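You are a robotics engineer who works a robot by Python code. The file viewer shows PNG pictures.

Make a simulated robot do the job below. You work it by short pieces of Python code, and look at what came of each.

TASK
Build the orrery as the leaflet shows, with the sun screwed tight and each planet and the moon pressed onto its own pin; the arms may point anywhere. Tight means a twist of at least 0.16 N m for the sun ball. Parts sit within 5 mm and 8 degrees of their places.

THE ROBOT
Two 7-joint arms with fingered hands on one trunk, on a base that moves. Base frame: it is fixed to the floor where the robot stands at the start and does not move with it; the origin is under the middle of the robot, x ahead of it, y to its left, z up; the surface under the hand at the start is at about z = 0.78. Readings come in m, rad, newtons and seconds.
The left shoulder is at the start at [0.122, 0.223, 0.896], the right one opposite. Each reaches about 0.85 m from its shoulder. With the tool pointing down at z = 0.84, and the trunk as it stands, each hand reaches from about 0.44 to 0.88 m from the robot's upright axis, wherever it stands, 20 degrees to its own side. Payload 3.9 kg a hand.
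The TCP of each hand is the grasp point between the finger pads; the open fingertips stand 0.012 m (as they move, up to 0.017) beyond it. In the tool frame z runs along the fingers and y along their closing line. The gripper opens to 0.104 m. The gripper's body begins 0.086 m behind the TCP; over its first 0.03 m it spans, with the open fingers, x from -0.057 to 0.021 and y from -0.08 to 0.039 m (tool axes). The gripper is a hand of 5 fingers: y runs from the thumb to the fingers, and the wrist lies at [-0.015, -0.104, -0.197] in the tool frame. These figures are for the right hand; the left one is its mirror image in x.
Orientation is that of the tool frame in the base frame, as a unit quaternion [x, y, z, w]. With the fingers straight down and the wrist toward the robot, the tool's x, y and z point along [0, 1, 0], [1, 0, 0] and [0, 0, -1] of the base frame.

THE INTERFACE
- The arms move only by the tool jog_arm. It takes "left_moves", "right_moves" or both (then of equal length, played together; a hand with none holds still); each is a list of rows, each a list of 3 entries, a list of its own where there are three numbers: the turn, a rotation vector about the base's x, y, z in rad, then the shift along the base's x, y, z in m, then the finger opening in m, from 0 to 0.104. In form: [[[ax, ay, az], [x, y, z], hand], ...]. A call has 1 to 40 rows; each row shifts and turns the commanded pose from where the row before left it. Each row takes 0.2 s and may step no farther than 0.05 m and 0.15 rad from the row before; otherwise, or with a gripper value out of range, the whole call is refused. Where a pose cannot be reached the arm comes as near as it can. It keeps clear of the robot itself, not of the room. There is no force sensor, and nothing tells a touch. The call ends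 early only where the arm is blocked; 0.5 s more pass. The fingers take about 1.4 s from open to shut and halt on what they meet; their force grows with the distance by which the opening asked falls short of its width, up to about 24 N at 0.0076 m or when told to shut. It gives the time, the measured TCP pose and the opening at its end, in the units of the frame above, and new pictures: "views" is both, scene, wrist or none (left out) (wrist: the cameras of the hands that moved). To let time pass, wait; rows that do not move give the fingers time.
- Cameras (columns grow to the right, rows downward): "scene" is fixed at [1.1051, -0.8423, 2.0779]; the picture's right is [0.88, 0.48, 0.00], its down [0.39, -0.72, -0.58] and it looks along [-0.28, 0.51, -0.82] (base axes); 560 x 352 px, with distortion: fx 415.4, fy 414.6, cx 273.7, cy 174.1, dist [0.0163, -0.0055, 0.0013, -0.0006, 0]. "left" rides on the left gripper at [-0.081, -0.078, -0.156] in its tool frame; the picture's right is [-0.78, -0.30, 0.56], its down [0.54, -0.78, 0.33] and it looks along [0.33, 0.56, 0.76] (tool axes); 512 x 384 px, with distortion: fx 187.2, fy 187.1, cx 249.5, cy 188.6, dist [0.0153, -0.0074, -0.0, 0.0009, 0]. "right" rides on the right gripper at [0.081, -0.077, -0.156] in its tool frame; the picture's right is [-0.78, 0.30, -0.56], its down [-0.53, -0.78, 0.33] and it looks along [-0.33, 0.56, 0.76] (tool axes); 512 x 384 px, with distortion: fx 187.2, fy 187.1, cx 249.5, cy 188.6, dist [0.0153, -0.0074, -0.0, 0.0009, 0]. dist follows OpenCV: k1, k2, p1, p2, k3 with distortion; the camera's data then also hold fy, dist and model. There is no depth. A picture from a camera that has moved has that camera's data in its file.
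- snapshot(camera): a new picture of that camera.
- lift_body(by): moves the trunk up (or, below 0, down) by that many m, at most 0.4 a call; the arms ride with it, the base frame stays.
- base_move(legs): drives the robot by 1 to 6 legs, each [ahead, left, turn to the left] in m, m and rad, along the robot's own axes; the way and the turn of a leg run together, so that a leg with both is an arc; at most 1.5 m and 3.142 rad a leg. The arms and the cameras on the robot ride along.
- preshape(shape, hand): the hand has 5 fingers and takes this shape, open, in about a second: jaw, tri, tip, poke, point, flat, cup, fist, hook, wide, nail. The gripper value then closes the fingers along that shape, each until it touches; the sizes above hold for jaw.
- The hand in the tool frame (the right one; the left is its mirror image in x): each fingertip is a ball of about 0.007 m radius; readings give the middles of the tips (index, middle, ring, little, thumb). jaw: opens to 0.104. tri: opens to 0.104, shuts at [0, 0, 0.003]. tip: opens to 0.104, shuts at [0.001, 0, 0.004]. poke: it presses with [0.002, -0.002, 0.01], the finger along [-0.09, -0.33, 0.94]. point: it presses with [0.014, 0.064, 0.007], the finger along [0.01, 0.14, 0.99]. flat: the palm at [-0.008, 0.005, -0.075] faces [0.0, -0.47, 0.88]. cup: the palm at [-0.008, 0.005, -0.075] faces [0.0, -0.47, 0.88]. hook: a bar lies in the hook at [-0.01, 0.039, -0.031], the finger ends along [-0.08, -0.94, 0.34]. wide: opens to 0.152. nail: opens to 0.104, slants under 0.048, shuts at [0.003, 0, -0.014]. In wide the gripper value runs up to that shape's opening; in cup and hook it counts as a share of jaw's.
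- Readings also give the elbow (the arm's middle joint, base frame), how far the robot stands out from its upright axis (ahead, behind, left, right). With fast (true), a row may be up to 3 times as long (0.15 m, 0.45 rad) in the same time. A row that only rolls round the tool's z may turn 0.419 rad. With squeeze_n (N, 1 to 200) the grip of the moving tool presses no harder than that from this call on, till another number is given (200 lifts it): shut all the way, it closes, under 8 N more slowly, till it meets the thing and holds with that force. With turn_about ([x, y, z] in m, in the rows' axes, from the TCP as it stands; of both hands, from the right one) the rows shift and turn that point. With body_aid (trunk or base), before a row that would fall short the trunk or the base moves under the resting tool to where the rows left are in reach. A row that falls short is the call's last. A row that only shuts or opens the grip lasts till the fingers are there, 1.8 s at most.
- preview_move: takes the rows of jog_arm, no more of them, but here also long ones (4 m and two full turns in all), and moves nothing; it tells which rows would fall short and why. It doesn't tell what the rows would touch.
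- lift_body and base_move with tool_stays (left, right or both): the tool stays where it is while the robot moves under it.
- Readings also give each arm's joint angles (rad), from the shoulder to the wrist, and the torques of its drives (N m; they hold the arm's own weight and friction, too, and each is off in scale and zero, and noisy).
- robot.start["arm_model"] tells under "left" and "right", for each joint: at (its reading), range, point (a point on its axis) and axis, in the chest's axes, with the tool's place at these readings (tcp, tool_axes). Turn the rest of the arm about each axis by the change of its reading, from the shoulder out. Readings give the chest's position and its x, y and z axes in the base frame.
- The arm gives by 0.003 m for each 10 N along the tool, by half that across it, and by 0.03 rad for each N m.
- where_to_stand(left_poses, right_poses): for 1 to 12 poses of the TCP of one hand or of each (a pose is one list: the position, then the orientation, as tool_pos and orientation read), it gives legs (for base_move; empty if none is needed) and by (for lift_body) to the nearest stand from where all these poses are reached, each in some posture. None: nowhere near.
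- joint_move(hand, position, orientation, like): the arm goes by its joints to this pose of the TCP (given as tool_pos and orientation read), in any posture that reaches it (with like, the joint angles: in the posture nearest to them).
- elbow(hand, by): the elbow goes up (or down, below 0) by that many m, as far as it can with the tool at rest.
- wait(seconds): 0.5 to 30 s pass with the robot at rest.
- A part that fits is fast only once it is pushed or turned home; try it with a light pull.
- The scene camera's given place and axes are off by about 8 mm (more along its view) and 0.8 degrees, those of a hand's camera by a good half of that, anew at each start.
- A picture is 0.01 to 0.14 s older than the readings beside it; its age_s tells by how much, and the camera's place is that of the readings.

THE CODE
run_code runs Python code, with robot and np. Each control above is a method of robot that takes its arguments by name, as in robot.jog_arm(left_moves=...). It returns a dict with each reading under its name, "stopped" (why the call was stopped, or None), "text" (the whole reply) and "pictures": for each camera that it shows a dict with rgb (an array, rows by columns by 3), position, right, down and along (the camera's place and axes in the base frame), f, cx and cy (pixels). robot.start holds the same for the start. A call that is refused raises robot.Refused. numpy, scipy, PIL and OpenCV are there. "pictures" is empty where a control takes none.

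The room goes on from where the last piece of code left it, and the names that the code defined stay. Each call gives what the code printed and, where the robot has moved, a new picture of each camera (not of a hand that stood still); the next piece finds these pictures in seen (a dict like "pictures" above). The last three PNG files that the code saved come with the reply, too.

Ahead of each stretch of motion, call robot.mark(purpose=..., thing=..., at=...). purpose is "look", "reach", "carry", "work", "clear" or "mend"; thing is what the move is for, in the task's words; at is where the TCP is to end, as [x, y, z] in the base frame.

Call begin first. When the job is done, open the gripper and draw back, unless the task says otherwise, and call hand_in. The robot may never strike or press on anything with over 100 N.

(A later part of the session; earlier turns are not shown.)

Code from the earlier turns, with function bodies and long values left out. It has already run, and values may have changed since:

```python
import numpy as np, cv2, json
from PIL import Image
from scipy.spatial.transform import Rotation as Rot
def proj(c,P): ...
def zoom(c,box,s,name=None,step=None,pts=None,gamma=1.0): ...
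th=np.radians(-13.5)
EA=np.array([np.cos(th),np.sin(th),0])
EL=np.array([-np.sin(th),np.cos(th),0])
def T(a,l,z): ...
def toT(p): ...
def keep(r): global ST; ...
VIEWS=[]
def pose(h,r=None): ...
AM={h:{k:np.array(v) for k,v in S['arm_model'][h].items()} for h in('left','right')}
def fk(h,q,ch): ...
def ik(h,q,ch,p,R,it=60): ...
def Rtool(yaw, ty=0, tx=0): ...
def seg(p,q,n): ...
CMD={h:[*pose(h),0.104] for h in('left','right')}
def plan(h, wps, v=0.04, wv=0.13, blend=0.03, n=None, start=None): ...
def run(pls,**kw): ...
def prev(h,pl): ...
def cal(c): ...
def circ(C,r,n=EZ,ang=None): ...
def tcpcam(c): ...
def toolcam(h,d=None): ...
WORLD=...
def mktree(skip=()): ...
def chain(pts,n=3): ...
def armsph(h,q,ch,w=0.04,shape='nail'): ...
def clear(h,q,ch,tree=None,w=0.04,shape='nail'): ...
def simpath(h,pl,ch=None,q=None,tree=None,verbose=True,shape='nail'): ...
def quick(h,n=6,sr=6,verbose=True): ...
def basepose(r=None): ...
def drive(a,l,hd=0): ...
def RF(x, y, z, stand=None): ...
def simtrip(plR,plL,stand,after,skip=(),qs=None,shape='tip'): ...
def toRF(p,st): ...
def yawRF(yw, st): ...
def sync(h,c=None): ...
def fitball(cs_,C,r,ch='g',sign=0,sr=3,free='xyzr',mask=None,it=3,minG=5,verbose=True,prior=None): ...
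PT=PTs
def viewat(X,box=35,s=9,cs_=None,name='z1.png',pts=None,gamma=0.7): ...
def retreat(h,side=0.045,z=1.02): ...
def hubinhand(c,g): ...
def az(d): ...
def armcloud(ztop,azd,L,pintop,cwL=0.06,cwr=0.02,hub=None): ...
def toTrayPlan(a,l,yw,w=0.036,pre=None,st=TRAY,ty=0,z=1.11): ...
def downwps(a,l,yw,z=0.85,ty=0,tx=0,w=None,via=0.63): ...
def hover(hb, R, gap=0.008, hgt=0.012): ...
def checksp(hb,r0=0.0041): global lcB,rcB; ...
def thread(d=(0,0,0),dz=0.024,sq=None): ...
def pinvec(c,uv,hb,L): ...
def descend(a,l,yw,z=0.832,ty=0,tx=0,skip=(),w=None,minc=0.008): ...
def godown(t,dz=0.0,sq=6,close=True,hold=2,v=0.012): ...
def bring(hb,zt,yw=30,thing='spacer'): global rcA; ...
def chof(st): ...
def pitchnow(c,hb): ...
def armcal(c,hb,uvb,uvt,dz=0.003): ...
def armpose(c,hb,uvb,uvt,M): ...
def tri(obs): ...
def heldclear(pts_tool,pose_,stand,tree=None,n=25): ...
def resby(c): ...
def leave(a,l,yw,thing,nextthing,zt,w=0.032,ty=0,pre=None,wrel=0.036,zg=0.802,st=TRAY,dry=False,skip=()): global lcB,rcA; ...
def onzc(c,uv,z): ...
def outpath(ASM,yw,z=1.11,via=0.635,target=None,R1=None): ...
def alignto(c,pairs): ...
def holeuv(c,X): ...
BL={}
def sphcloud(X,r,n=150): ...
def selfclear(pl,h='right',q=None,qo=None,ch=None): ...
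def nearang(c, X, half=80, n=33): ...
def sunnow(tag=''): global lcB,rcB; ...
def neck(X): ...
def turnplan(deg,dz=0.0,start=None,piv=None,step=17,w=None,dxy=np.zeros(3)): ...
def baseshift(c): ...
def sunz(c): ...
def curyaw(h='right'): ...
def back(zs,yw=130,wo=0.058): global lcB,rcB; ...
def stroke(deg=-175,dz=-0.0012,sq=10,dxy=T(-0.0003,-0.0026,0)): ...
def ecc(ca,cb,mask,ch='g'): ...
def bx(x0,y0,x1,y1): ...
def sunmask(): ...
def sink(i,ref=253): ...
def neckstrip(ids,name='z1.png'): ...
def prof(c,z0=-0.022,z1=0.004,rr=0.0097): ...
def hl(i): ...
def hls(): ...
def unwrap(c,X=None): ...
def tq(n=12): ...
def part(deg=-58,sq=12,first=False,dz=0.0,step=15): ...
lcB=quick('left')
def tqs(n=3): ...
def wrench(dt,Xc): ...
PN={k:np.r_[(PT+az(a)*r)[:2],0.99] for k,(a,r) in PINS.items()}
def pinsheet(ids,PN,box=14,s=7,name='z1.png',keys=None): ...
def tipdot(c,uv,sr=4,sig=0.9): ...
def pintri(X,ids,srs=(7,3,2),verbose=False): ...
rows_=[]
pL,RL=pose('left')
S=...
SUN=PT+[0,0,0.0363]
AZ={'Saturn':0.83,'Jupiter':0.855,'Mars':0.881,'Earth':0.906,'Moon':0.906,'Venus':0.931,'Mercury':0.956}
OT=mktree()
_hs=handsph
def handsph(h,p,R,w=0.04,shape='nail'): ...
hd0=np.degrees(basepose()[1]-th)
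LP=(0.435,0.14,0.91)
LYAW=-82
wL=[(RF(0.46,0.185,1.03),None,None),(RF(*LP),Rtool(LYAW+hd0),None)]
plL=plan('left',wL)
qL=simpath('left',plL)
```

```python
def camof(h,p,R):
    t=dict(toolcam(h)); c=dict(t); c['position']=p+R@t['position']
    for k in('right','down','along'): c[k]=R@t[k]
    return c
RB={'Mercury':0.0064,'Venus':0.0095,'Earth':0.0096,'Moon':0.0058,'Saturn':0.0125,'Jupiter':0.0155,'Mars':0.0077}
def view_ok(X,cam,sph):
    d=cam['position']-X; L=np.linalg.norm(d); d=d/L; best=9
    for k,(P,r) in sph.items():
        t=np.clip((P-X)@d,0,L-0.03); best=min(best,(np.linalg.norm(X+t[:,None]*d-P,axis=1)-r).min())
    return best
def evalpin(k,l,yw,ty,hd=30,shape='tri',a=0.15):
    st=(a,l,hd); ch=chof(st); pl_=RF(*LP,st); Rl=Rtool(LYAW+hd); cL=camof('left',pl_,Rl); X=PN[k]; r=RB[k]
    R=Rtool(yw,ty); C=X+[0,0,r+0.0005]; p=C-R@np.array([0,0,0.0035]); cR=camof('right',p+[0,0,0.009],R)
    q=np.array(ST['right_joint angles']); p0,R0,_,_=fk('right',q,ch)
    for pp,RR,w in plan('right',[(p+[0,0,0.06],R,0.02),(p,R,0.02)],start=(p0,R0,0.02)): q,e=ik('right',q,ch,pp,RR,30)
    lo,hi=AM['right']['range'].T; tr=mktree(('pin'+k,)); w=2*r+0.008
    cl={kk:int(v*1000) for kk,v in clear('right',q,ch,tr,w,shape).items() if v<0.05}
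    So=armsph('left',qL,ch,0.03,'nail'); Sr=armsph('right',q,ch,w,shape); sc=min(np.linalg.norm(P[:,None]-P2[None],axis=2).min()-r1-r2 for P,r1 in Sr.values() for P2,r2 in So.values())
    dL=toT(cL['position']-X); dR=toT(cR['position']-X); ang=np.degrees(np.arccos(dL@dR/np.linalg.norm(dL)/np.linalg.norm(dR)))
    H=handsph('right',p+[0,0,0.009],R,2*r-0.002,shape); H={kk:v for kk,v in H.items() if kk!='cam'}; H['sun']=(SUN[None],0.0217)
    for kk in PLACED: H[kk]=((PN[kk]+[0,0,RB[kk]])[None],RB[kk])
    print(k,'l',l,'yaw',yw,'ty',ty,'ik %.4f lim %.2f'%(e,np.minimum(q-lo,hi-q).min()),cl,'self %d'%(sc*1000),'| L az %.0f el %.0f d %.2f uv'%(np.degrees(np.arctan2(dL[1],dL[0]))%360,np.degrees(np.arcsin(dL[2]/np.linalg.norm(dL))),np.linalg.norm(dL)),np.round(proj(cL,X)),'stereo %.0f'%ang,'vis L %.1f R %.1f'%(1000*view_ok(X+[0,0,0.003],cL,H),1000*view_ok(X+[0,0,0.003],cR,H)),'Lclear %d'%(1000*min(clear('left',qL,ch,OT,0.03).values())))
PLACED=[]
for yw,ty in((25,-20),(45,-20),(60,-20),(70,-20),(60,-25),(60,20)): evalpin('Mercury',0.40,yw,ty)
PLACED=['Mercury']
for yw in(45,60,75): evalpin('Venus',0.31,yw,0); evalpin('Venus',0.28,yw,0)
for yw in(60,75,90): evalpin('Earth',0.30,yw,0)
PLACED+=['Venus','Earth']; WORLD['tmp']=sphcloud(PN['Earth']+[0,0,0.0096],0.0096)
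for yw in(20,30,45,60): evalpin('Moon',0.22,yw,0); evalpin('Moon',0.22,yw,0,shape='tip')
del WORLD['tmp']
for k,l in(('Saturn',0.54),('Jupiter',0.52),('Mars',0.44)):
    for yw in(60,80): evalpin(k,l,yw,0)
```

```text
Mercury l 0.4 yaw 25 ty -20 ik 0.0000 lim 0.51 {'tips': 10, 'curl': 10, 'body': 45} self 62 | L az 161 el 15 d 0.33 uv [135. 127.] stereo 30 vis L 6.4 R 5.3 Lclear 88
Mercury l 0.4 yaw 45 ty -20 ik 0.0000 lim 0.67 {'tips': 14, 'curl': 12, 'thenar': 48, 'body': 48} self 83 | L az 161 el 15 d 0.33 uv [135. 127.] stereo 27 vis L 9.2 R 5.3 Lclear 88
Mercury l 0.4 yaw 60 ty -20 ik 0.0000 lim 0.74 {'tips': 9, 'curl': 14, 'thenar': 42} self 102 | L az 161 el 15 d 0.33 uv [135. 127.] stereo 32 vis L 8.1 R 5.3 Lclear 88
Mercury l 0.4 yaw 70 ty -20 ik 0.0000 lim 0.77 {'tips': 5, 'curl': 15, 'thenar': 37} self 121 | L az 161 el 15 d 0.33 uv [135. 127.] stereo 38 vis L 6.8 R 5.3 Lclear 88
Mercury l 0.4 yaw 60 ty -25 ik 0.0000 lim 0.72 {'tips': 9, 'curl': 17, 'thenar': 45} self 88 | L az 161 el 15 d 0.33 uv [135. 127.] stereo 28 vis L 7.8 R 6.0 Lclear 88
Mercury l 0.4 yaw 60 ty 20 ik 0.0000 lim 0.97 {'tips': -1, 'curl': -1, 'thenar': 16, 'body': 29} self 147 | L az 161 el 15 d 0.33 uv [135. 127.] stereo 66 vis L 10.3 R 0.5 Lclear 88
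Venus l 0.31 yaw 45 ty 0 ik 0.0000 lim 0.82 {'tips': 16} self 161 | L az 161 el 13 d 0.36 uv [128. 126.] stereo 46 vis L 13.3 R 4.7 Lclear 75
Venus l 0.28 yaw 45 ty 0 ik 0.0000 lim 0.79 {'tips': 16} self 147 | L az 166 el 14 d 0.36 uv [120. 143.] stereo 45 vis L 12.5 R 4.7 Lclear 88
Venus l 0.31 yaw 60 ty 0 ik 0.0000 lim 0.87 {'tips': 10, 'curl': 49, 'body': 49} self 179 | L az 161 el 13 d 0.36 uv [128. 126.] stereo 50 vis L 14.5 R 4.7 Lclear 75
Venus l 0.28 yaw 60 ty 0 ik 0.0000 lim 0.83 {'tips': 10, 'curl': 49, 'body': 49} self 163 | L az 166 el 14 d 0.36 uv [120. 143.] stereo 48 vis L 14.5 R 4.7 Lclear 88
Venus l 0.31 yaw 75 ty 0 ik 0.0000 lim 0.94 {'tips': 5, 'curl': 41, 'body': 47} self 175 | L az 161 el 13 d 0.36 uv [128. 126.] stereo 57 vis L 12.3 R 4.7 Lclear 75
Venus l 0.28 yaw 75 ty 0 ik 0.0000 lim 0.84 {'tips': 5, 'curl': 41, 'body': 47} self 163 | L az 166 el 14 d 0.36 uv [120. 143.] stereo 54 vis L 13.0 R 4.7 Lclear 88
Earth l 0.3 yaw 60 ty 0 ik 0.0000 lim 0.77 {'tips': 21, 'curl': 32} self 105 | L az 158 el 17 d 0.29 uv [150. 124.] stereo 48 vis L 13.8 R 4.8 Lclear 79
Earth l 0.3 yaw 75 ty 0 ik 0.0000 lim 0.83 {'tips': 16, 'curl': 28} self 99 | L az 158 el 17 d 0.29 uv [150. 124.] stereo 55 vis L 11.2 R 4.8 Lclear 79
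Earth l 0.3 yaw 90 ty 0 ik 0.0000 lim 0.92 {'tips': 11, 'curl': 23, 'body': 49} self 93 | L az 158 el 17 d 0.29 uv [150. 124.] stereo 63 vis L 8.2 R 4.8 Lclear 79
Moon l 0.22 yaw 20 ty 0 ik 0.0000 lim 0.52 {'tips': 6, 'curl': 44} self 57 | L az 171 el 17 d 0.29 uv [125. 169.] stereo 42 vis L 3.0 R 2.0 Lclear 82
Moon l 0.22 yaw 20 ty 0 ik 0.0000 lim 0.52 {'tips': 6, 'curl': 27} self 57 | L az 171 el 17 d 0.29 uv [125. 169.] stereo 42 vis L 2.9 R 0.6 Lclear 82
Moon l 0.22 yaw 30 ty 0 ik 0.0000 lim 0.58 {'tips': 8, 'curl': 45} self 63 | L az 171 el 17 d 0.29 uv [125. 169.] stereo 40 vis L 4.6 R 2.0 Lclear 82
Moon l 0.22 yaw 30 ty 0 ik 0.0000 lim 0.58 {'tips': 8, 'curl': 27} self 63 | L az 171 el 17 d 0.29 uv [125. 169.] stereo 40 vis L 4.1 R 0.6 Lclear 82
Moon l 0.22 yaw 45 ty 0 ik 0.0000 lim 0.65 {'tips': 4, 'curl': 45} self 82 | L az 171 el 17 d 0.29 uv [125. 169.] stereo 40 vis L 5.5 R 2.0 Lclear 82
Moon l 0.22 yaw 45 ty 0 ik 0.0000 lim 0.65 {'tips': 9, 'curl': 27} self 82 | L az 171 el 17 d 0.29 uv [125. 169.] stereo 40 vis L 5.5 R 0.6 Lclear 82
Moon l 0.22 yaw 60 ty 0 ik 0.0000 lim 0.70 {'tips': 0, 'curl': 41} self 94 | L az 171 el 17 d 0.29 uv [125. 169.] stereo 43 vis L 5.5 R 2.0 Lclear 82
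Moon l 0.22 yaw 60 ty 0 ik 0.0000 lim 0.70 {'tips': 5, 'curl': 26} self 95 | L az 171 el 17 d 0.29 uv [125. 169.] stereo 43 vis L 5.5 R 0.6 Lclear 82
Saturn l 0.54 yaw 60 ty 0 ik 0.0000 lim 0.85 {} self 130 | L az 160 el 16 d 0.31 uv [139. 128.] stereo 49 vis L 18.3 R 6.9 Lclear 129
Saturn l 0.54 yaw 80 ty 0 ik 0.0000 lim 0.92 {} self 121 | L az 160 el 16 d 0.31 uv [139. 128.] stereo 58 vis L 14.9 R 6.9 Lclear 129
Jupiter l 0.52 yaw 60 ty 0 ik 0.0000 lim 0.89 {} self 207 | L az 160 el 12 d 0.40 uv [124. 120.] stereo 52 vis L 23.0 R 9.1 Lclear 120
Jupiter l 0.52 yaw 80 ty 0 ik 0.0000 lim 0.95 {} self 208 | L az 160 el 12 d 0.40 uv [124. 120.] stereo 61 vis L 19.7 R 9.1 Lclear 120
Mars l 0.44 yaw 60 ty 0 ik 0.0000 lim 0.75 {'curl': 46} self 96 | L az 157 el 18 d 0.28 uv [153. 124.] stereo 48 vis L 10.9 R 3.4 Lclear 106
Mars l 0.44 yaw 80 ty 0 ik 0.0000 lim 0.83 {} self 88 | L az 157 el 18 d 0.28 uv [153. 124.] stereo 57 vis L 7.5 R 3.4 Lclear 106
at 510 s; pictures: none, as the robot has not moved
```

```python
def evaltray(k,l,yw,ty,hd=30,a=0.15,shape='tri',gone=()):
    st=(a,l,hd); ch=chof(st); C,r=BL[k.lower()]; R=Rtool(yw,ty); p=C-R@np.array([0,0,0.0035]); w=2*r+0.010
    q=np.array(ST['right_joint angles']); p0,R0,_,_=fk('right',q,ch); tr=mktree((k.lower(),)+tuple(g.lower() for g in gone))
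    for pp,RR,w_ in plan('right',[(p+[0,0,0.3],R,0.02),(p,R,0.02)],start=(p0,R0,0.02)): q,e=ik('right',q,ch,pp,RR,30)
    lo,hi=AM['right']['range'].T; mm=np.minimum(q-lo,hi-q)
    cl={kk:int(v*1000) for kk,v in clear('right',q,ch,tr,w,shape).items() if v<0.06}
    print(k,'l',l,'yaw',yw,'ty',ty,'ik %.4f lim %.2f j%d'%(e,mm.min(),mm.argmin()+1),cl,'Lclear %d'%(1000*min(clear('left',qL,ch,OT,0.03).values())),np.round(q,2))
for l in(-0.05,-0.12,-0.18):
    for yw in(10,30,50): evaltray('Mercury',l,yw,-20)
for k,gone in(('Venus',['Mercury']),('Earth',['Mercury','Venus']),('Moon',['Mercury','Venus','Earth'])):
    for l in(-0.18,-0.23):
        for yw in(0,25): evaltray(k,l,yw,0,gone=gone)
```

```text
Mercury l -0.05 yaw 10 ty -20 ik 0.0000 lim 0.35 j4 {'fore': 8, 'wrist': 22, 'tips': 7, 'curl': 42, 'thenar': 51, 'body': 48, 'roll': 59, 'cam': 55} Lclear 123 [ 1.44  1.35 -2.2   2.17  0.29 -1.25  1.58]
Mercury l -0.05 yaw 30 ty -20 ik 0.0000 lim 0.29 j3 {'fore': -3, 'wrist': 17, 'tips': 0, 'curl': 44, 'thenar': 58, 'body': 47, 'roll': 55, 'cam': 54} Lclear 123 [ 1.49  1.49 -2.28  2.18  0.12 -0.95  1.31]
Mercury l -0.05 yaw 50 ty -20 ik 0.0000 lim 0.11 j3 {'fore': -9, 'wrist': 25, 'tips': -3, 'curl': 42, 'body': 49, 'cam': 43} Lclear 123 [ 1.7   1.62 -2.46  2.13  0.12 -0.59  0.95]
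Mercury l -0.12 yaw 10 ty -20 ik 0.0000 lim 0.38 j4 {'fore': 21, 'wrist': 22, 'tips': 7, 'curl': 42, 'thenar': 51, 'body': 48, 'roll': 59, 'cam': 55} Lclear 128 [ 1.41  1.12 -2.13  2.13  0.39 -1.39  1.66]
Mercury l -0.12 yaw 30 ty -20 ik 0.0000 lim 0.34 j4 {'fore': 9, 'wrist': 17, 'tips': 0, 'curl': 44, 'thenar': 58, 'body': 47, 'roll': 55, 'cam': 54} Lclear 128 [ 1.37  1.27 -2.11  2.17  0.21 -1.13  1.38]
Mercury l -0.12 yaw 50 ty -20 ik 0.0000 lim 0.36 j4 {'fore': 7, 'wrist': 25, 'tips': -3, 'curl': 42, 'body': 49, 'cam': 43} Lclear 128 [ 1.36  1.39 -2.11  2.16  0.13 -0.79  1.09]
Mercury l -0.18 yaw 10 ty -20 ik 0.0000 lim 0.45 j3 {'fore': 27, 'wrist': 22, 'tips': 7, 'curl': 42, 'thenar': 51, 'body': 48, 'roll': 59, 'cam': 55} Lclear 125 [ 1.43  0.92 -2.11  2.05  0.5  -1.46  1.73]
Mercury l -0.18 yaw 30 ty -20 ik 0.0000 lim 0.39 j4 {'fore': 19, 'wrist': 17, 'tips': 0, 'curl': 44, 'thenar': 58, 'body': 47, 'roll': 55, 'cam': 54} Lclear 125 [ 1.37  1.07 -2.07  2.12  0.29 -1.25  1.43]
Mercury l -0.18 yaw 50 ty -20 ik 0.0000 lim 0.38 j4 {'fore': 18, 'wrist': 25, 'tips': -3, 'curl': 42, 'body': 49, 'cam': 43} Lclear 125 [ 1.3   1.21 -2.    2.13  0.19 -0.93  1.11]
Venus l -0.18 yaw 0 ty 0 ik 0.0000 lim 0.35 j4 {'fore': 11, 'wrist': 24, 'tips': 18, 'curl': 15, 'body': 50} Lclear 125 [ 1.41  1.41 -2.12  2.16  0.32 -1.05  1.85]
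Venus l -0.18 yaw 25 ty 0 ik 0.0000 lim 0.39 j3 {'fore': 18, 'wrist': 38, 'tips': 16, 'curl': 18, 'thenar': 51, 'body': 55} Lclear 125 [ 1.47  1.52 -2.18  2.11  0.34 -0.65  1.39]
Venus l -0.23 yaw 0 ty 0 ik 0.0000 lim 0.36 j4 {'fore': 20, 'wrist': 24, 'tips': 18, 'curl': 15, 'body': 50} Lclear 102 [ 1.37  1.25 -2.05  2.15  0.37 -1.17  1.91]
Venus l -0.23 yaw 25 ty 0 ik 0.0000 lim 0.40 j4 {'fore': 28, 'wrist': 38, 'tips': 16, 'curl': 18, 'thenar': 51, 'body': 55} Lclear 102 [ 1.36  1.38 -2.04  2.11  0.34 -0.78  1.48]
Earth l -0.18 yaw 0 ty 0 ik 0.0000 lim 0.17 j3 {'fore': 15, 'wrist': 24, 'tips': 18, 'curl': 34, 'thenar': 57} Lclear 125 [ 1.69  1.71 -2.4   2.12  0.31 -0.83  1.61]
Earth l -0.18 yaw 25 ty 0 ik 0.0000 lim 0.13 j3 {'fore': 48, 'wrist': 48, 'tips': 8, 'curl': 37, 'body': 58, 'cam': 59} Lclear 125 [ 1.82  1.83 -2.44  2.02  0.64 -0.49  0.84]
Earth l -0.23 yaw 0 ty 0 ik 0.0000 lim 0.34 j3 {'fore': 24, 'wrist': 24, 'tips': 18, 'curl': 34, 'thenar': 57} Lclear 102 [ 1.49  1.53 -2.22  2.16  0.3  -0.95  1.78]
Earth l -0.23 yaw 25 ty 0 ik 0.0000 lim 0.24 j3 {'fore': 54, 'wrist': 48, 'tips': 8, 'curl': 37, 'body': 58, 'cam': 59} Lclear 102 [ 1.63  1.65 -2.33  2.08  0.4  -0.56  1.24]
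Moon l -0.18 yaw 0 ty 0 ik 0.0000 lim 0.06 j3 {'fore': 40, 'wrist': 37, 'tips': 31, 'curl': 55} Lclear 125 [ 1.89  1.91 -2.5   2.06  0.41 -0.74  1.32]
Moon l -0.18 yaw 25 ty 0 ik 0.0000 lim 0.13 j3 {'tips': 31, 'curl': 55} Lclear 125 [ 1.88  1.96 -2.43  1.95  0.92 -0.45  0.44]
Moon l -0.23 yaw 0 ty 0 ik 0.0000 lim 0.18 j3 {'fore': 45, 'wrist': 37, 'tips': 31, 'curl': 55} Lclear 102 [ 1.66  1.68 -2.39  2.12  0.29 -0.83  1.66]
Moon l -0.23 yaw 25 ty 0 ik 0.0000 lim 0.11 j3 {'fore': 56, 'tips': 31, 'curl': 55} Lclear 102 [ 1.81  1.81 -2.46  2.03  0.58 -0.48  0.91]
at 510 s; pictures: none, as the robot has not moved
```

```python
PLACED=[]
for yw,ty in((50,-15),(60,-15),(65,-15),(60,-12),(60,-18)): evalpin('Mercury',0.45,yw,ty)
for l in(-0.16,-0.2):
    for yw in(-10,0,10,20): evaltray('Mercury',l,yw,-15)
for c in VIEWS:
    if c['cam']=='right' and toT(c['tp'])[2]<0.83 and toT(c['tp'])[1]<0:
        y=c['tR'][:,1]; print(c['id'],np.round(toT(c['tp']),3),'yaw %.0f'%np.degrees(np.arctan2(y@EL,y@EA)),np.round(toT(c['tR'][:,2]),2),end=' | ')
print(ST['trunk travel left (down, up)'])
print(toT(BL['saturn'][0]))
```

```text
Mercury l 0.45 yaw 50 ty -15 ik 0.0000 lim 0.71 {'tips': 12, 'curl': 9, 'thenar': 43, 'body': 45} self 132 | L az 153 el 14 d 0.35 uv [148.  99.] stereo 36 vis L 8.9 R 4.6 Lclear 107
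Mercury l 0.45 yaw 60 ty -15 ik 0.0000 lim 0.69 {'tips': 8, 'curl': 11, 'thenar': 39, 'body': 46} self 150 | L az 153 el 14 d 0.35 uv [148.  99.] stereo 41 vis L 7.5 R 4.6 Lclear 107
Mercury l 0.45 yaw 65 ty -15 ik 0.0000 lim 0.69 {'tips': 7, 'curl': 12, 'thenar': 37, 'body': 47} self 160 | L az 153 el 14 d 0.35 uv [148.  99.] stereo 44 vis L 6.8 R 4.6 Lclear 107
Mercury l 0.45 yaw 60 ty -12 ik 0.0000 lim 0.70 {'tips': 8, 'curl': 9, 'thenar': 37, 'body': 45} self 158 | L az 153 el 14 d 0.35 uv [148.  99.] stereo 43 vis L 7.8 R 4.1 Lclear 107
Mercury l 0.45 yaw 60 ty -18 ik 0.0000 lim 0.68 {'tips': 9, 'curl': 13, 'thenar': 41, 'body': 48} self 142 | L az 153 el 14 d 0.35 uv [148.  99.] stereo 39 vis L 7.3 R 5.0 Lclear 107
Mercury l -0.16 yaw -10 ty -15 ik 0.0000 lim 0.46 j3 {'fore': 39, 'wrist': 34, 'tips': 16, 'curl': 38, 'thenar': 47, 'body': 55, 'cam': 41} Lclear 125 [ 1.45  0.93 -2.1   2.02  0.65 -1.53  1.99]
Mercury l -0.16 yaw 0 ty -15 ik 0.0000 lim 0.45 j4 {'fore': 31, 'wrist': 27, 'tips': 13, 'curl': 38, 'thenar': 51, 'body': 53} Lclear 125 [ 1.43  0.99 -2.1   2.07  0.54 -1.45  1.86]
Mercury l -0.16 yaw 10 ty -15 ik 0.0000 lim 0.41 j4 {'fore': 25, 'wrist': 22, 'tips': 9, 'curl': 39, 'thenar': 54, 'body': 52} Lclear 125 [ 1.41  1.06 -2.09  2.1   0.43 -1.36  1.72]
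Mercury l -0.16 yaw 20 ty -15 ik 0.0000 lim 0.38 j4 {'fore': 21, 'wrist': 21, 'tips': 4, 'curl': 40, 'thenar': 58, 'body': 51, 'roll': 59, 'cam': 59} Lclear 125 [ 1.38  1.13 -2.07  2.13  0.34 -1.24  1.57]
Mercury l -0.2 yaw -10 ty -15 ik 0.0000 lim 0.46 j6 {'fore': 41, 'wrist': 34, 'tips': 16, 'curl': 38, 'thenar': 47, 'body': 55, 'cam': 41} Lclear 126 [ 1.46  0.8  -2.1   1.95  0.73 -1.55  2.03]
Mercury l -0.2 yaw 0 ty -15 ik 0.0000 lim 0.47 j3 {'fore': 33, 'wrist': 27, 'tips': 13, 'curl': 38, 'thenar': 51, 'body': 53} Lclear 126 [ 1.45  0.86 -2.09  2.01  0.61 -1.49  1.9 ]
Mercury l -0.2 yaw 10 ty -15 ik 0.0000 lim 0.46 j4 {'fore': 28, 'wrist': 22, 'tips': 9, 'curl': 39, 'thenar': 54, 'body': 52} Lclear 126 [ 1.42  0.92 -2.08  2.05  0.5  -1.4   1.76]
Mercury l -0.2 yaw 20 ty -15 ik 0.0000 lim 0.43 j4 {'fore': 26, 'wrist': 21, 'tips': 4, 'curl': 40, 'thenar': 58, 'body': 51, 'roll': 59, 'cam': 59} Lclear 126 [ 1.4   0.99 -2.06  2.08  0.4  -1.3   1.61]
43 [ 0.601 -0.228  0.802] yaw 112 [-0.  0. -1.] | 44 [ 0.603 -0.229  0.801] yaw 112 [ 0.  0. -1.] | 45 [ 0.601 -0.227  0.827] yaw 112 [-0.  0. -1.] | 46 [ 0.601 -0.227  0.827] yaw 112 [-0.  0. -1.] | 59 [ 0.791 -0.426  0.793] yaw 0 [-0.  0. -1.] | 60 [ 0.795 -0.427  0.792] yaw 0 [-0. -0. -1.] | 61 [ 0.796 -0.427  0.806] yaw 0 [-0.  0. -1.] | 77 [ 0.618 -0.301  0.828] yaw 95 [ 0. -0. -1.] | 78 [ 0.618 -0.3    0.802] yaw 95 [ 0. -0. -1.] | 79 [ 0.62  -0.301  0.802] yaw 95 [ 0.  0. -1.] | 105 [ 0.606 -0.356  0.803] yaw 78 [-0.01 -0.   -1.  ] | 138 [ 0.605 -0.402  0.804] yaw 82 [ 0.  0. -1.] | 164 [ 0.622 -0.482  0.803] yaw 68 [-0. -0. -1.] | 177 [ 0.271 -0.141  0.797] yaw 30 [-0. -0. -1.] | 178 [ 0.272 -0.14   0.794] yaw 30 [-0.   -0.01 -1.  ] | 193 [ 0.585 -0.52   0.805] yaw 47 [ 0.23 -0.16 -0.96] | 194 [ 0.586 -0.519  0.803]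 yaw 47 [ 0.24 -0.15 -0.96] | [-0.314, 0.077]
[ 0.65   -0.2085  0.8105]
at 510 s; pictures: none, as the robot has not moved
```

```python
GZ=np.array([0,0,0.0035])
def graspP(k,R,C=None): return (BL[k.lower()][0] if C is None else C)-R@GZ
def retreatplan(k,st,yw,ty,wrel,up,w,away=np.zeros(3),z=1.11):
    p,R,_=CMD['right']; R1=Rtool(yw,ty); g=graspP(k,R1); tg=RF(*toRF(np.r_[(g+T(0.012,0,0))[:2],z],st))
    p1=p+away+[0,0,up]; mid=p1+(tg-p1)*0.2; mid[2]=z-0.01
    return [(p,R,wrel)]+plan('right',[(p1,None,None),(mid,None,None),(tg,Rtool(yawRF(yw,st),ty),w)],start=(p,R,wrel))
def downplan(k,yw,ty,h=0.03,start=None):
    R1=Rtool(yw,ty); g=graspP(k,R1)
    return [(g+T(0.012,0,0.11),R1,None),(g+[0,0,h],None,None)]
stM=(0.15,-0.16,30)
plR=retreatplan('Mercury',stM,0,-15,0.06,0.045,0.024)
plL=plan('left',wL,n=len(plR))
print(len(plR)); q=simpath('right',plR,tree=mktree(('sun','post')),shape='tri'); prev('right',plR)
ch,q,out=simtrip(plR,plL,stM,{'right':downplan('Mercury',0,-15)},shape='tri')
```

```text
19
sim right 19 err 0.0000 lim 0.13(j6) tips:16 curl:73 [ 2.03  1.13 -1.7   2.19  1.2  -1.88  1.36] [ 0.542 -0.008  1.266]
every row is in reach
sim right 19 err 0.0000 lim 0.13(j6) tips:7 curl:16 thenar:46 body:47 [ 2.03  1.13 -1.7   2.19  1.2  -1.88  1.36] [ 0.542 -0.008  1.266]
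sim left 19 err 0.0000 lim 0.50(j4) tips:75 curl:57 body:62 [ 1.31  0.88 -1.49  1.76  1.77 -0.95 -0.71] [0.132 0.879 1.14 ]
drive right tips:77 tcp [ 0.662 -0.258  1.11 ]
drive left tips:93 curl:57 body:61 tcp [0.457 0.179 0.91 ]
sim right 9 err 0.0000 lim 0.15(j6) fore:26 wrist:16 tips:23 curl:63 thenar:77 roll:48 cam:75 [ 1.47  1.03 -2.05  2.13  0.58 -1.5   1.8 ] [ 0.57 -0.49  1.17]
at 510 s; pictures: scene
```

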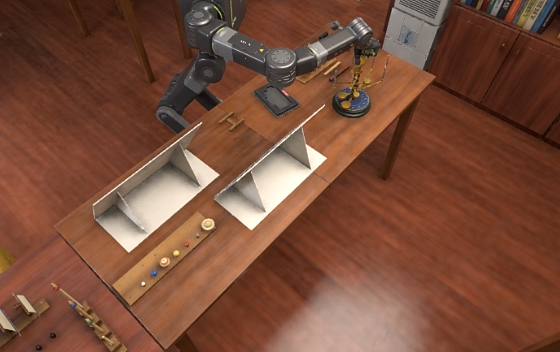

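```python
def retreatplan(k,st,yw,ty,wrel,up,w,away=np.zeros(3),z=1.11,cy=15):
    p,R,_=CMD['right']; R1=Rtool(yw,ty); g=graspP(k,R1); tg=RF(*toRF(np.r_[(g+T(0.025,0,0))[:2],z],st))
    p1=p+away+[0,0,up]; mid=p1+(tg-p1)*0.2; mid[2]=z-0.01
    return [(p,R,wrel)]+plan('right',[(p1,None,None),(mid,None,None),(tg,Rtool(yawRF(yw+cy,st),ty),w)],start=(p,R,wrel))
def downplan(k,yw,ty,h=0.03,start=None):
    R1=Rtool(yw,ty); g=graspP(k,R1)
    return [(g+T(0.025,0,0.14),R1,None),(g+[0,0,h],None,None)]
plR=retreatplan('Mercury',stM,0,-15,0.06,0.045,0.024); plL=[tuple(CMD['left'])]+plan('left',wL,n=len(plR)-1)
ch,q,out=simtrip(plR,plL,stM,{'right':downplan('Mercury',0,-15)},shape='tri'); selfclear(plR)
robot.mark(purpose='clear',thing='sun',at=[float(x) for x in plR[-1][0]])
r=run({'right':plR,'left':plL},squeeze_n=200)
lcB=quick('left'); rcB=quick('right')
Image.fromarray(cv2.resize(lcB['rgb'],None,fx=2,fy=2,interpolation=cv2.INTER_CUBIC)).save('z1.png')
viewat(PT+[0,0,0.0],75,7,cs_=[lcB],name='z2.png',pts=np.array(list(PN.values())),gamma=0.9)
```

```text
sim right 17 err 0.0000 lim 0.30(j6) tips:7 curl:16 thenar:46 body:47 [ 2.    1.23 -1.65  2.2   1.16 -1.71  1.07] [ 0.527 -0.032  1.251]
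sim left 17 err 0.0000 lim 0.50(j4) tips:76 curl:57 body:62 [ 1.31  0.88 -1.49  1.76  1.77 -0.94 -0.71] [0.133 0.879 1.14 ]
drive right tips:73 curl:98 tcp [ 0.675 -0.258  1.11 ]
drive left tips:93 curl:57 body:61 tcp [0.457 0.179 0.91 ]
sim right 9 err 0.0000 lim 0.27(j4) upper:75 fore:26 wrist:16 tips:23 curl:63 thenar:77 roll:49 cam:77 [ 1.43  1.04 -2.    2.13  0.57 -1.52  1.78] [ 0.568 -0.493  1.165]
self (0.194, 'tips', 'tips', array([0.67, 0.6 , 1.03]))
right T [0.6769 0.2517 1.1097] err mm [-0.6 -0.6 -0.3] rot [ 0.002 -0.003 -0.013] w 0.0221 J [1.902, 1.223, -1.571, 2.215, 1.133, -1.733, 1.086] elb [ 0.533 -0.032  1.248]
left T [0.4704 0.6904 0.9103] err mm [ 0.8 -3.9  0.3] rot [-0.004 -0.001  0.003] w 0.03 J [1.255, 0.878, -1.435, 1.756, 1.745, -0.96, -0.703] elb [0.131 0.874 1.136]
["left joints allow a turn about the tool's z of: [2.618, -3.142]", "right joints allow a turn about the tool's z of: [2.094, -3.84]"]
t 515.5 chest [0.2118, 0.3065, 1.2079]
loc 59 med 0.08 [-0.  -1.3  1.6  0.1  0.3  0.2]
loc 145 med 0.06 [-0.8 -1.3  0.3  0.7  2.9  1.3]
at 516 s; pictures: scene, right, left, z1.png, z2.png
```

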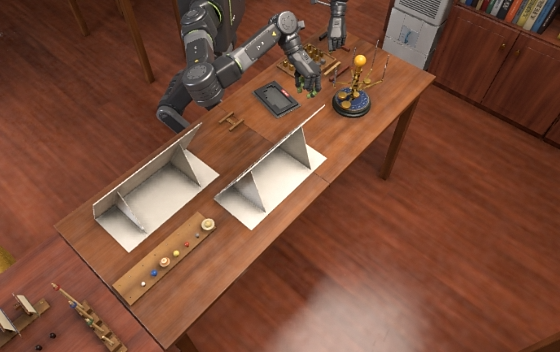

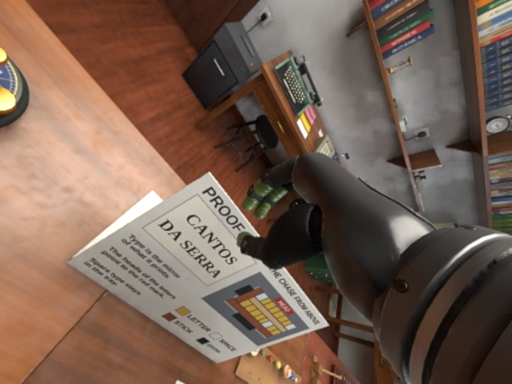

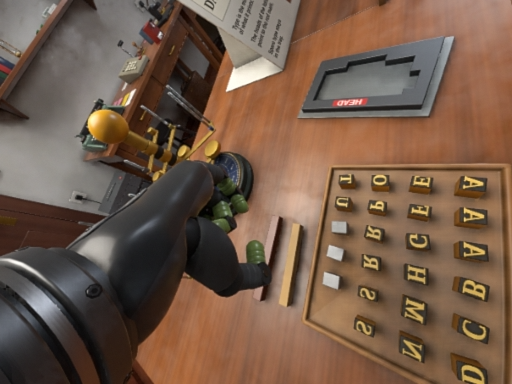

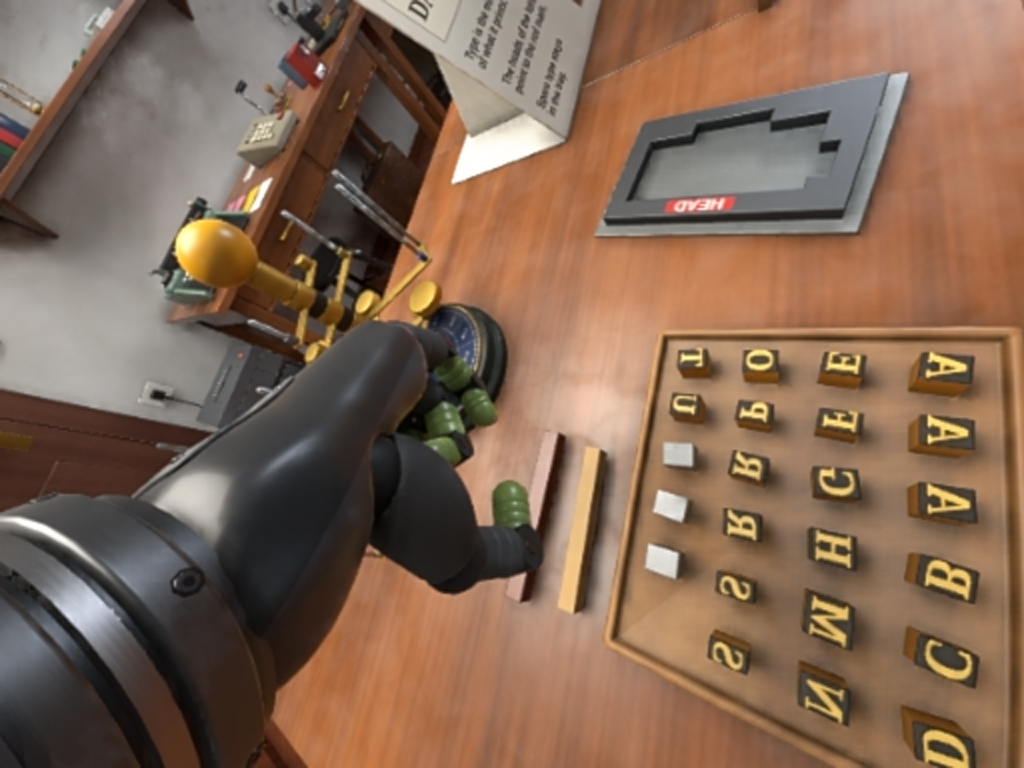

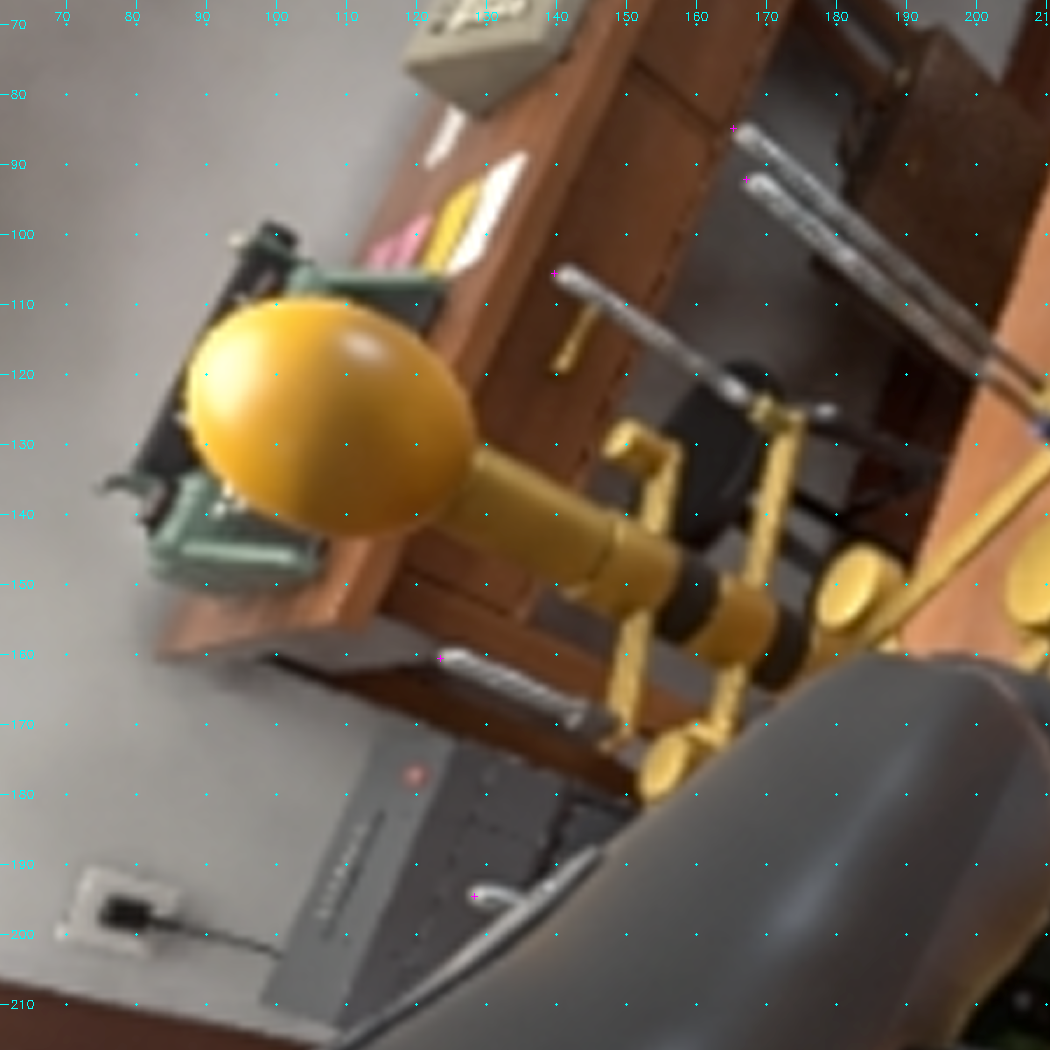

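```python
lcSun=lcB
R1=Rtool(0,-15); robot.mark(purpose='reach',thing='Mercury',at=[float(x) for x in graspP('Mercury',R1)])
r=drive(*stM); assert not r['stopped']
rcA=quick('right'); sync('right',rcA)
pl=plan('right',downplan('Mercury',0,-15)); simpath('right',pl,tree=mktree(('mercury',)),shape='tri'); prev('right',pl)
viewat(BL['mercury'][0],60,7,cs_=[rcA],pts=np.array([v[0] for v in BL.values()]))
```

```text
leg [-0.26  -0.454  0.024] now [ 0.1479 -0.1615  0.    ] hd 30.3 None
left [0.4561 0.1764 0.9108] err [ 3.2 -2.4  0.8] [-0.004 -0.001 -0.001] 0.03
right [ 0.6723 -0.2568  1.1097] err [-1.2  0.1 -0.3] [ 0.002 -0.003 -0.018] 0.0221
t 519.1 chest [0.0831, -0.2001, 1.2091]
loc 44 med 0.06 [-1.4 -1.9  0.4  2.7 -1.8  1.9]
sim right 9 err 0.0000 lim 0.28(j4) upper:71 fore:26 wrist:16 tips:22 curl:65 thenar:76 roll:49 cam:77 [ 1.35  1.04 -1.92  2.1   0.55 -1.52  1.75] [ 0.56  -0.496  1.159]
every row is in reach
at 519 s; pictures: scene, right, left, z1.png
```

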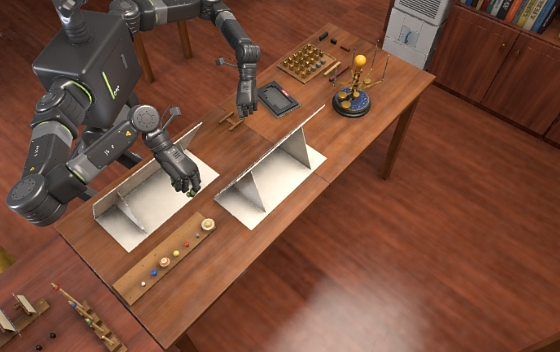

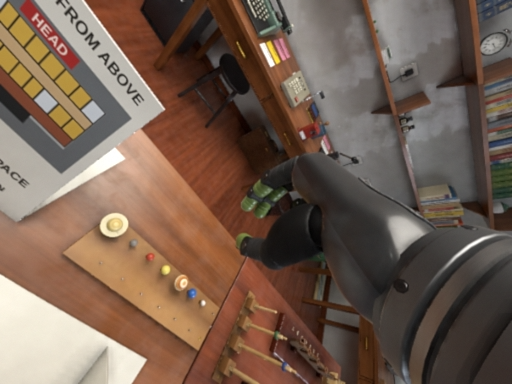

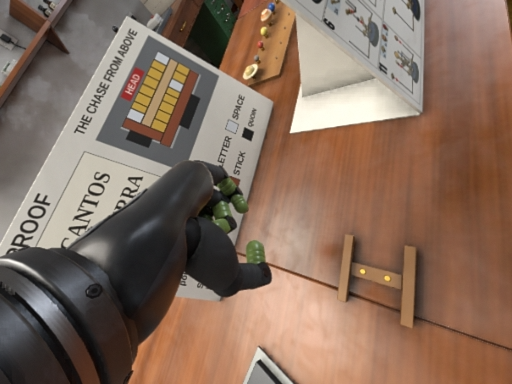

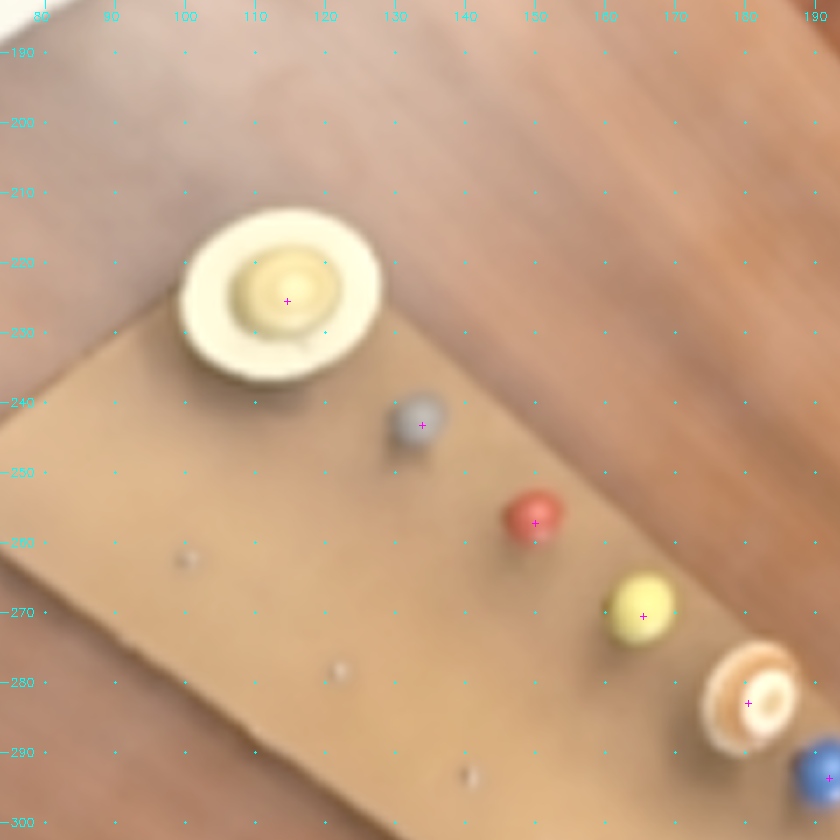

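```python
r=run({'right':pl}); assert not r['stopped']
rcA=quick('right'); lcA=quick('left')
viewat(BL['mercury'][0],40,8,cs_=[rcA,lcA],pts=np.array([v[0] for v in BL.values()]))
```

```text
right T [ 0.6502 -0.2569  0.8372] err mm [ 0.1  1.2 -0.1] rot [-0.003  0.003 -0.002] w 0.0221 J [1.326, 1.047, -1.892, 2.101, 0.546, -1.534, 1.735] elb [ 0.559 -0.497  1.16 ]
["right joints allow a turn about the tool's z of: [1.396, -4.363]"]
t 521.2 chest [0.0827, -0.1991, 1.211]
few 0
loc 116 med 0.03 [ 0.4 -1.8  1.  -0.1 -1.  -2. ]
at 521 s; pictures: scene, right, z1.png
```

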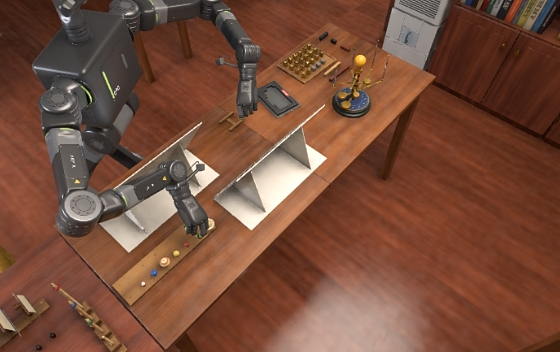

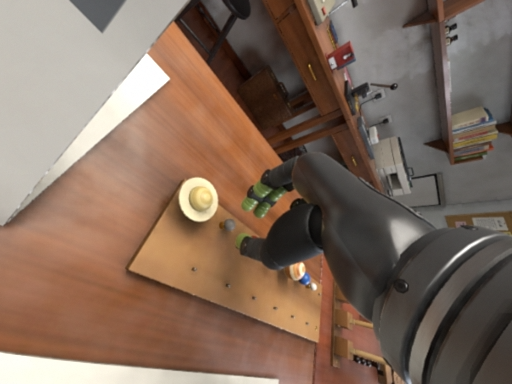

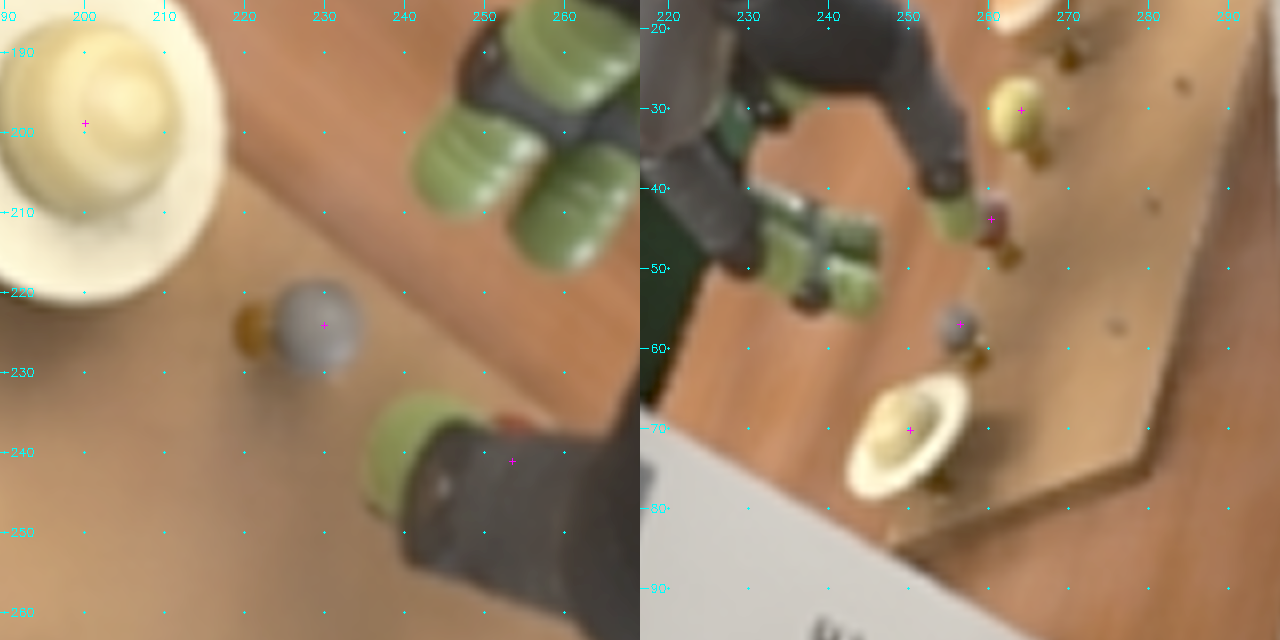

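```python
CHB={'Mercury':(-1,0,1),'Moon':(-0.6,0,1),'Earth':(-1,0,1),'Venus':(-0.8,1,0),'Mars':(0.7,-1,0),'Jupiter':'g','Saturn':'g'}
def ballat(k,c,z=None,free='xy',C0=None,r=None,verbose=True,sr=3):
    C=BL[k.lower()][0].copy() if C0 is None else C0.copy()
    X,rr=fitball([c],C,r or RB[k],ch=CHB[k],sr=sr,free=free+'r',verbose=verbose); p,R=tcpcam(c); t=(X-p)@R
    if verbose: print('in tool',np.round(1000*t,1),'world-tcp',np.round(1000*toT(X-p),1))
    return X,t
X,t=ballat('Mercury',rcA); print(np.round(1000*rcA['tips'],1))
Xs,_=fitball([rcA,lcA],X,RB['Mercury'],ch=CHB['Mercury'],sr=2,free='xyz')
p,R=tcpcam(rcA); tips=p+rcA['tips'][[0,1,4]]@R.T
viewat(p+R@[0,0,0.012],28,12,cs_=[rcA,lcA],pts=np.vstack([tips,X]+[circ(tp,0.007,(tp-cal(rcA)['position'])/np.linalg.norm(tp-cal(rcA)['position']))[0][::8] for tp in tips]))
```

```text
ball [ 0.6495 -0.258   0.8039] r 0.0066 n [72] med 0.11
in tool [ 7.4  0.9 32.2] world-tcp [  0.8  -1.2 -33.1]
[[  7.5  18.7   4.7]
 [ -8.5  19.2   4.3]
 [-25.4  -6.8 -55.1]
 [-35.8  -7.9 -62.5]
 [  0.2 -20.1   2.2]]
ball [ 0.6489 -0.2567  0.8055] r 0.0064 n [72, 72] med 0.23
at 521 s; pictures: z1.png
```

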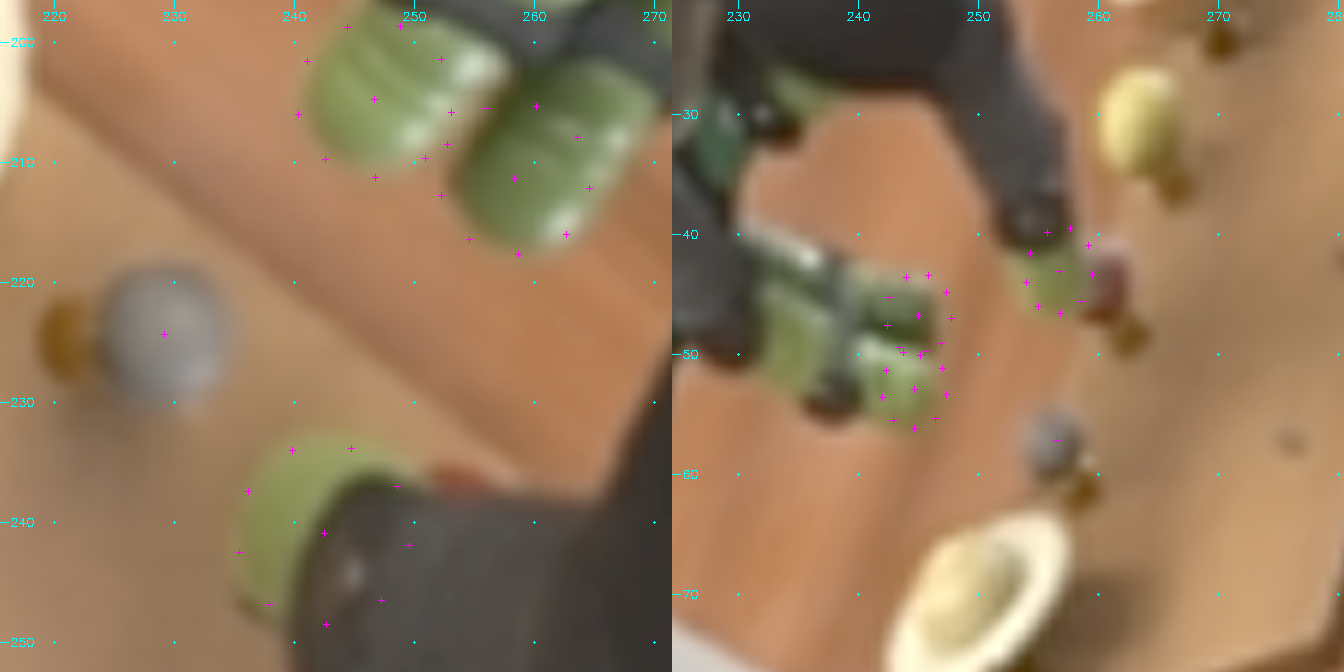

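```python
GT=np.array([-0.0003,0.0005,0.0035])
def descend(t,tgt=GT,v=0.012):
    p,R,w=CMD['right']; d=R@(t-tgt); tg=p+d
    pl=plan('right',[(p+np.r_[d[:2],d[2]*0.5],None,None),(tg,None,None)],v=v,blend=0.006)
    return run({'right':pl[:-1]+[((pl[-2][0]+2*tg)/3,R,w),pl[-1]]})
r=descend(t); rcA=quick('right'); lcA=quick('left'); X,t=ballat('Mercury',rcA); print(ST['right_joint torques'])
p,R=tcpcam(rcA); tips=p+rcA['tips'][[0,1,4]]@R.T; print(np.round(1000*rcA['tips'][[0,1,4]],1))
viewat(X,24,14,cs_=[rcA,lcA],pts=np.vstack([tips,X]))
```

```text
right T [ 0.6507 -0.2569  0.8098] err mm [0.1 1.1 2.3] rot [-0.003  0.003 -0.002] w 0.0221 J [1.29, 1.012, -1.937, 2.042, 0.503, -1.485, 1.78] elb [ 0.563 -0.488  1.147]
["right joints allow a turn about the tool's z of: [1.396, -4.363]"]
t 522.9 chest [0.0828, -0.199, 1.2105]
few 0
loc 116 med 0.04 [ 0.5 -1.7  0.9 -0.  -1.1 -1.9]
ball [ 0.6502 -0.2597  0.8039] r 0.0069 n [70] med 0.18
in tool [-0.3  0.8  4.9] world-tcp [ 0.8 -1.6 -4.6]
[13.43, 3.55, 6.73, 2.32, -0.38, -0.27, 0.04]
[[  7.5  18.7   4.7]
 [ -8.5  19.2   4.3]
 [  0.2 -20.1   2.2]]
at 523 s; pictures: scene, right, z1.png
```

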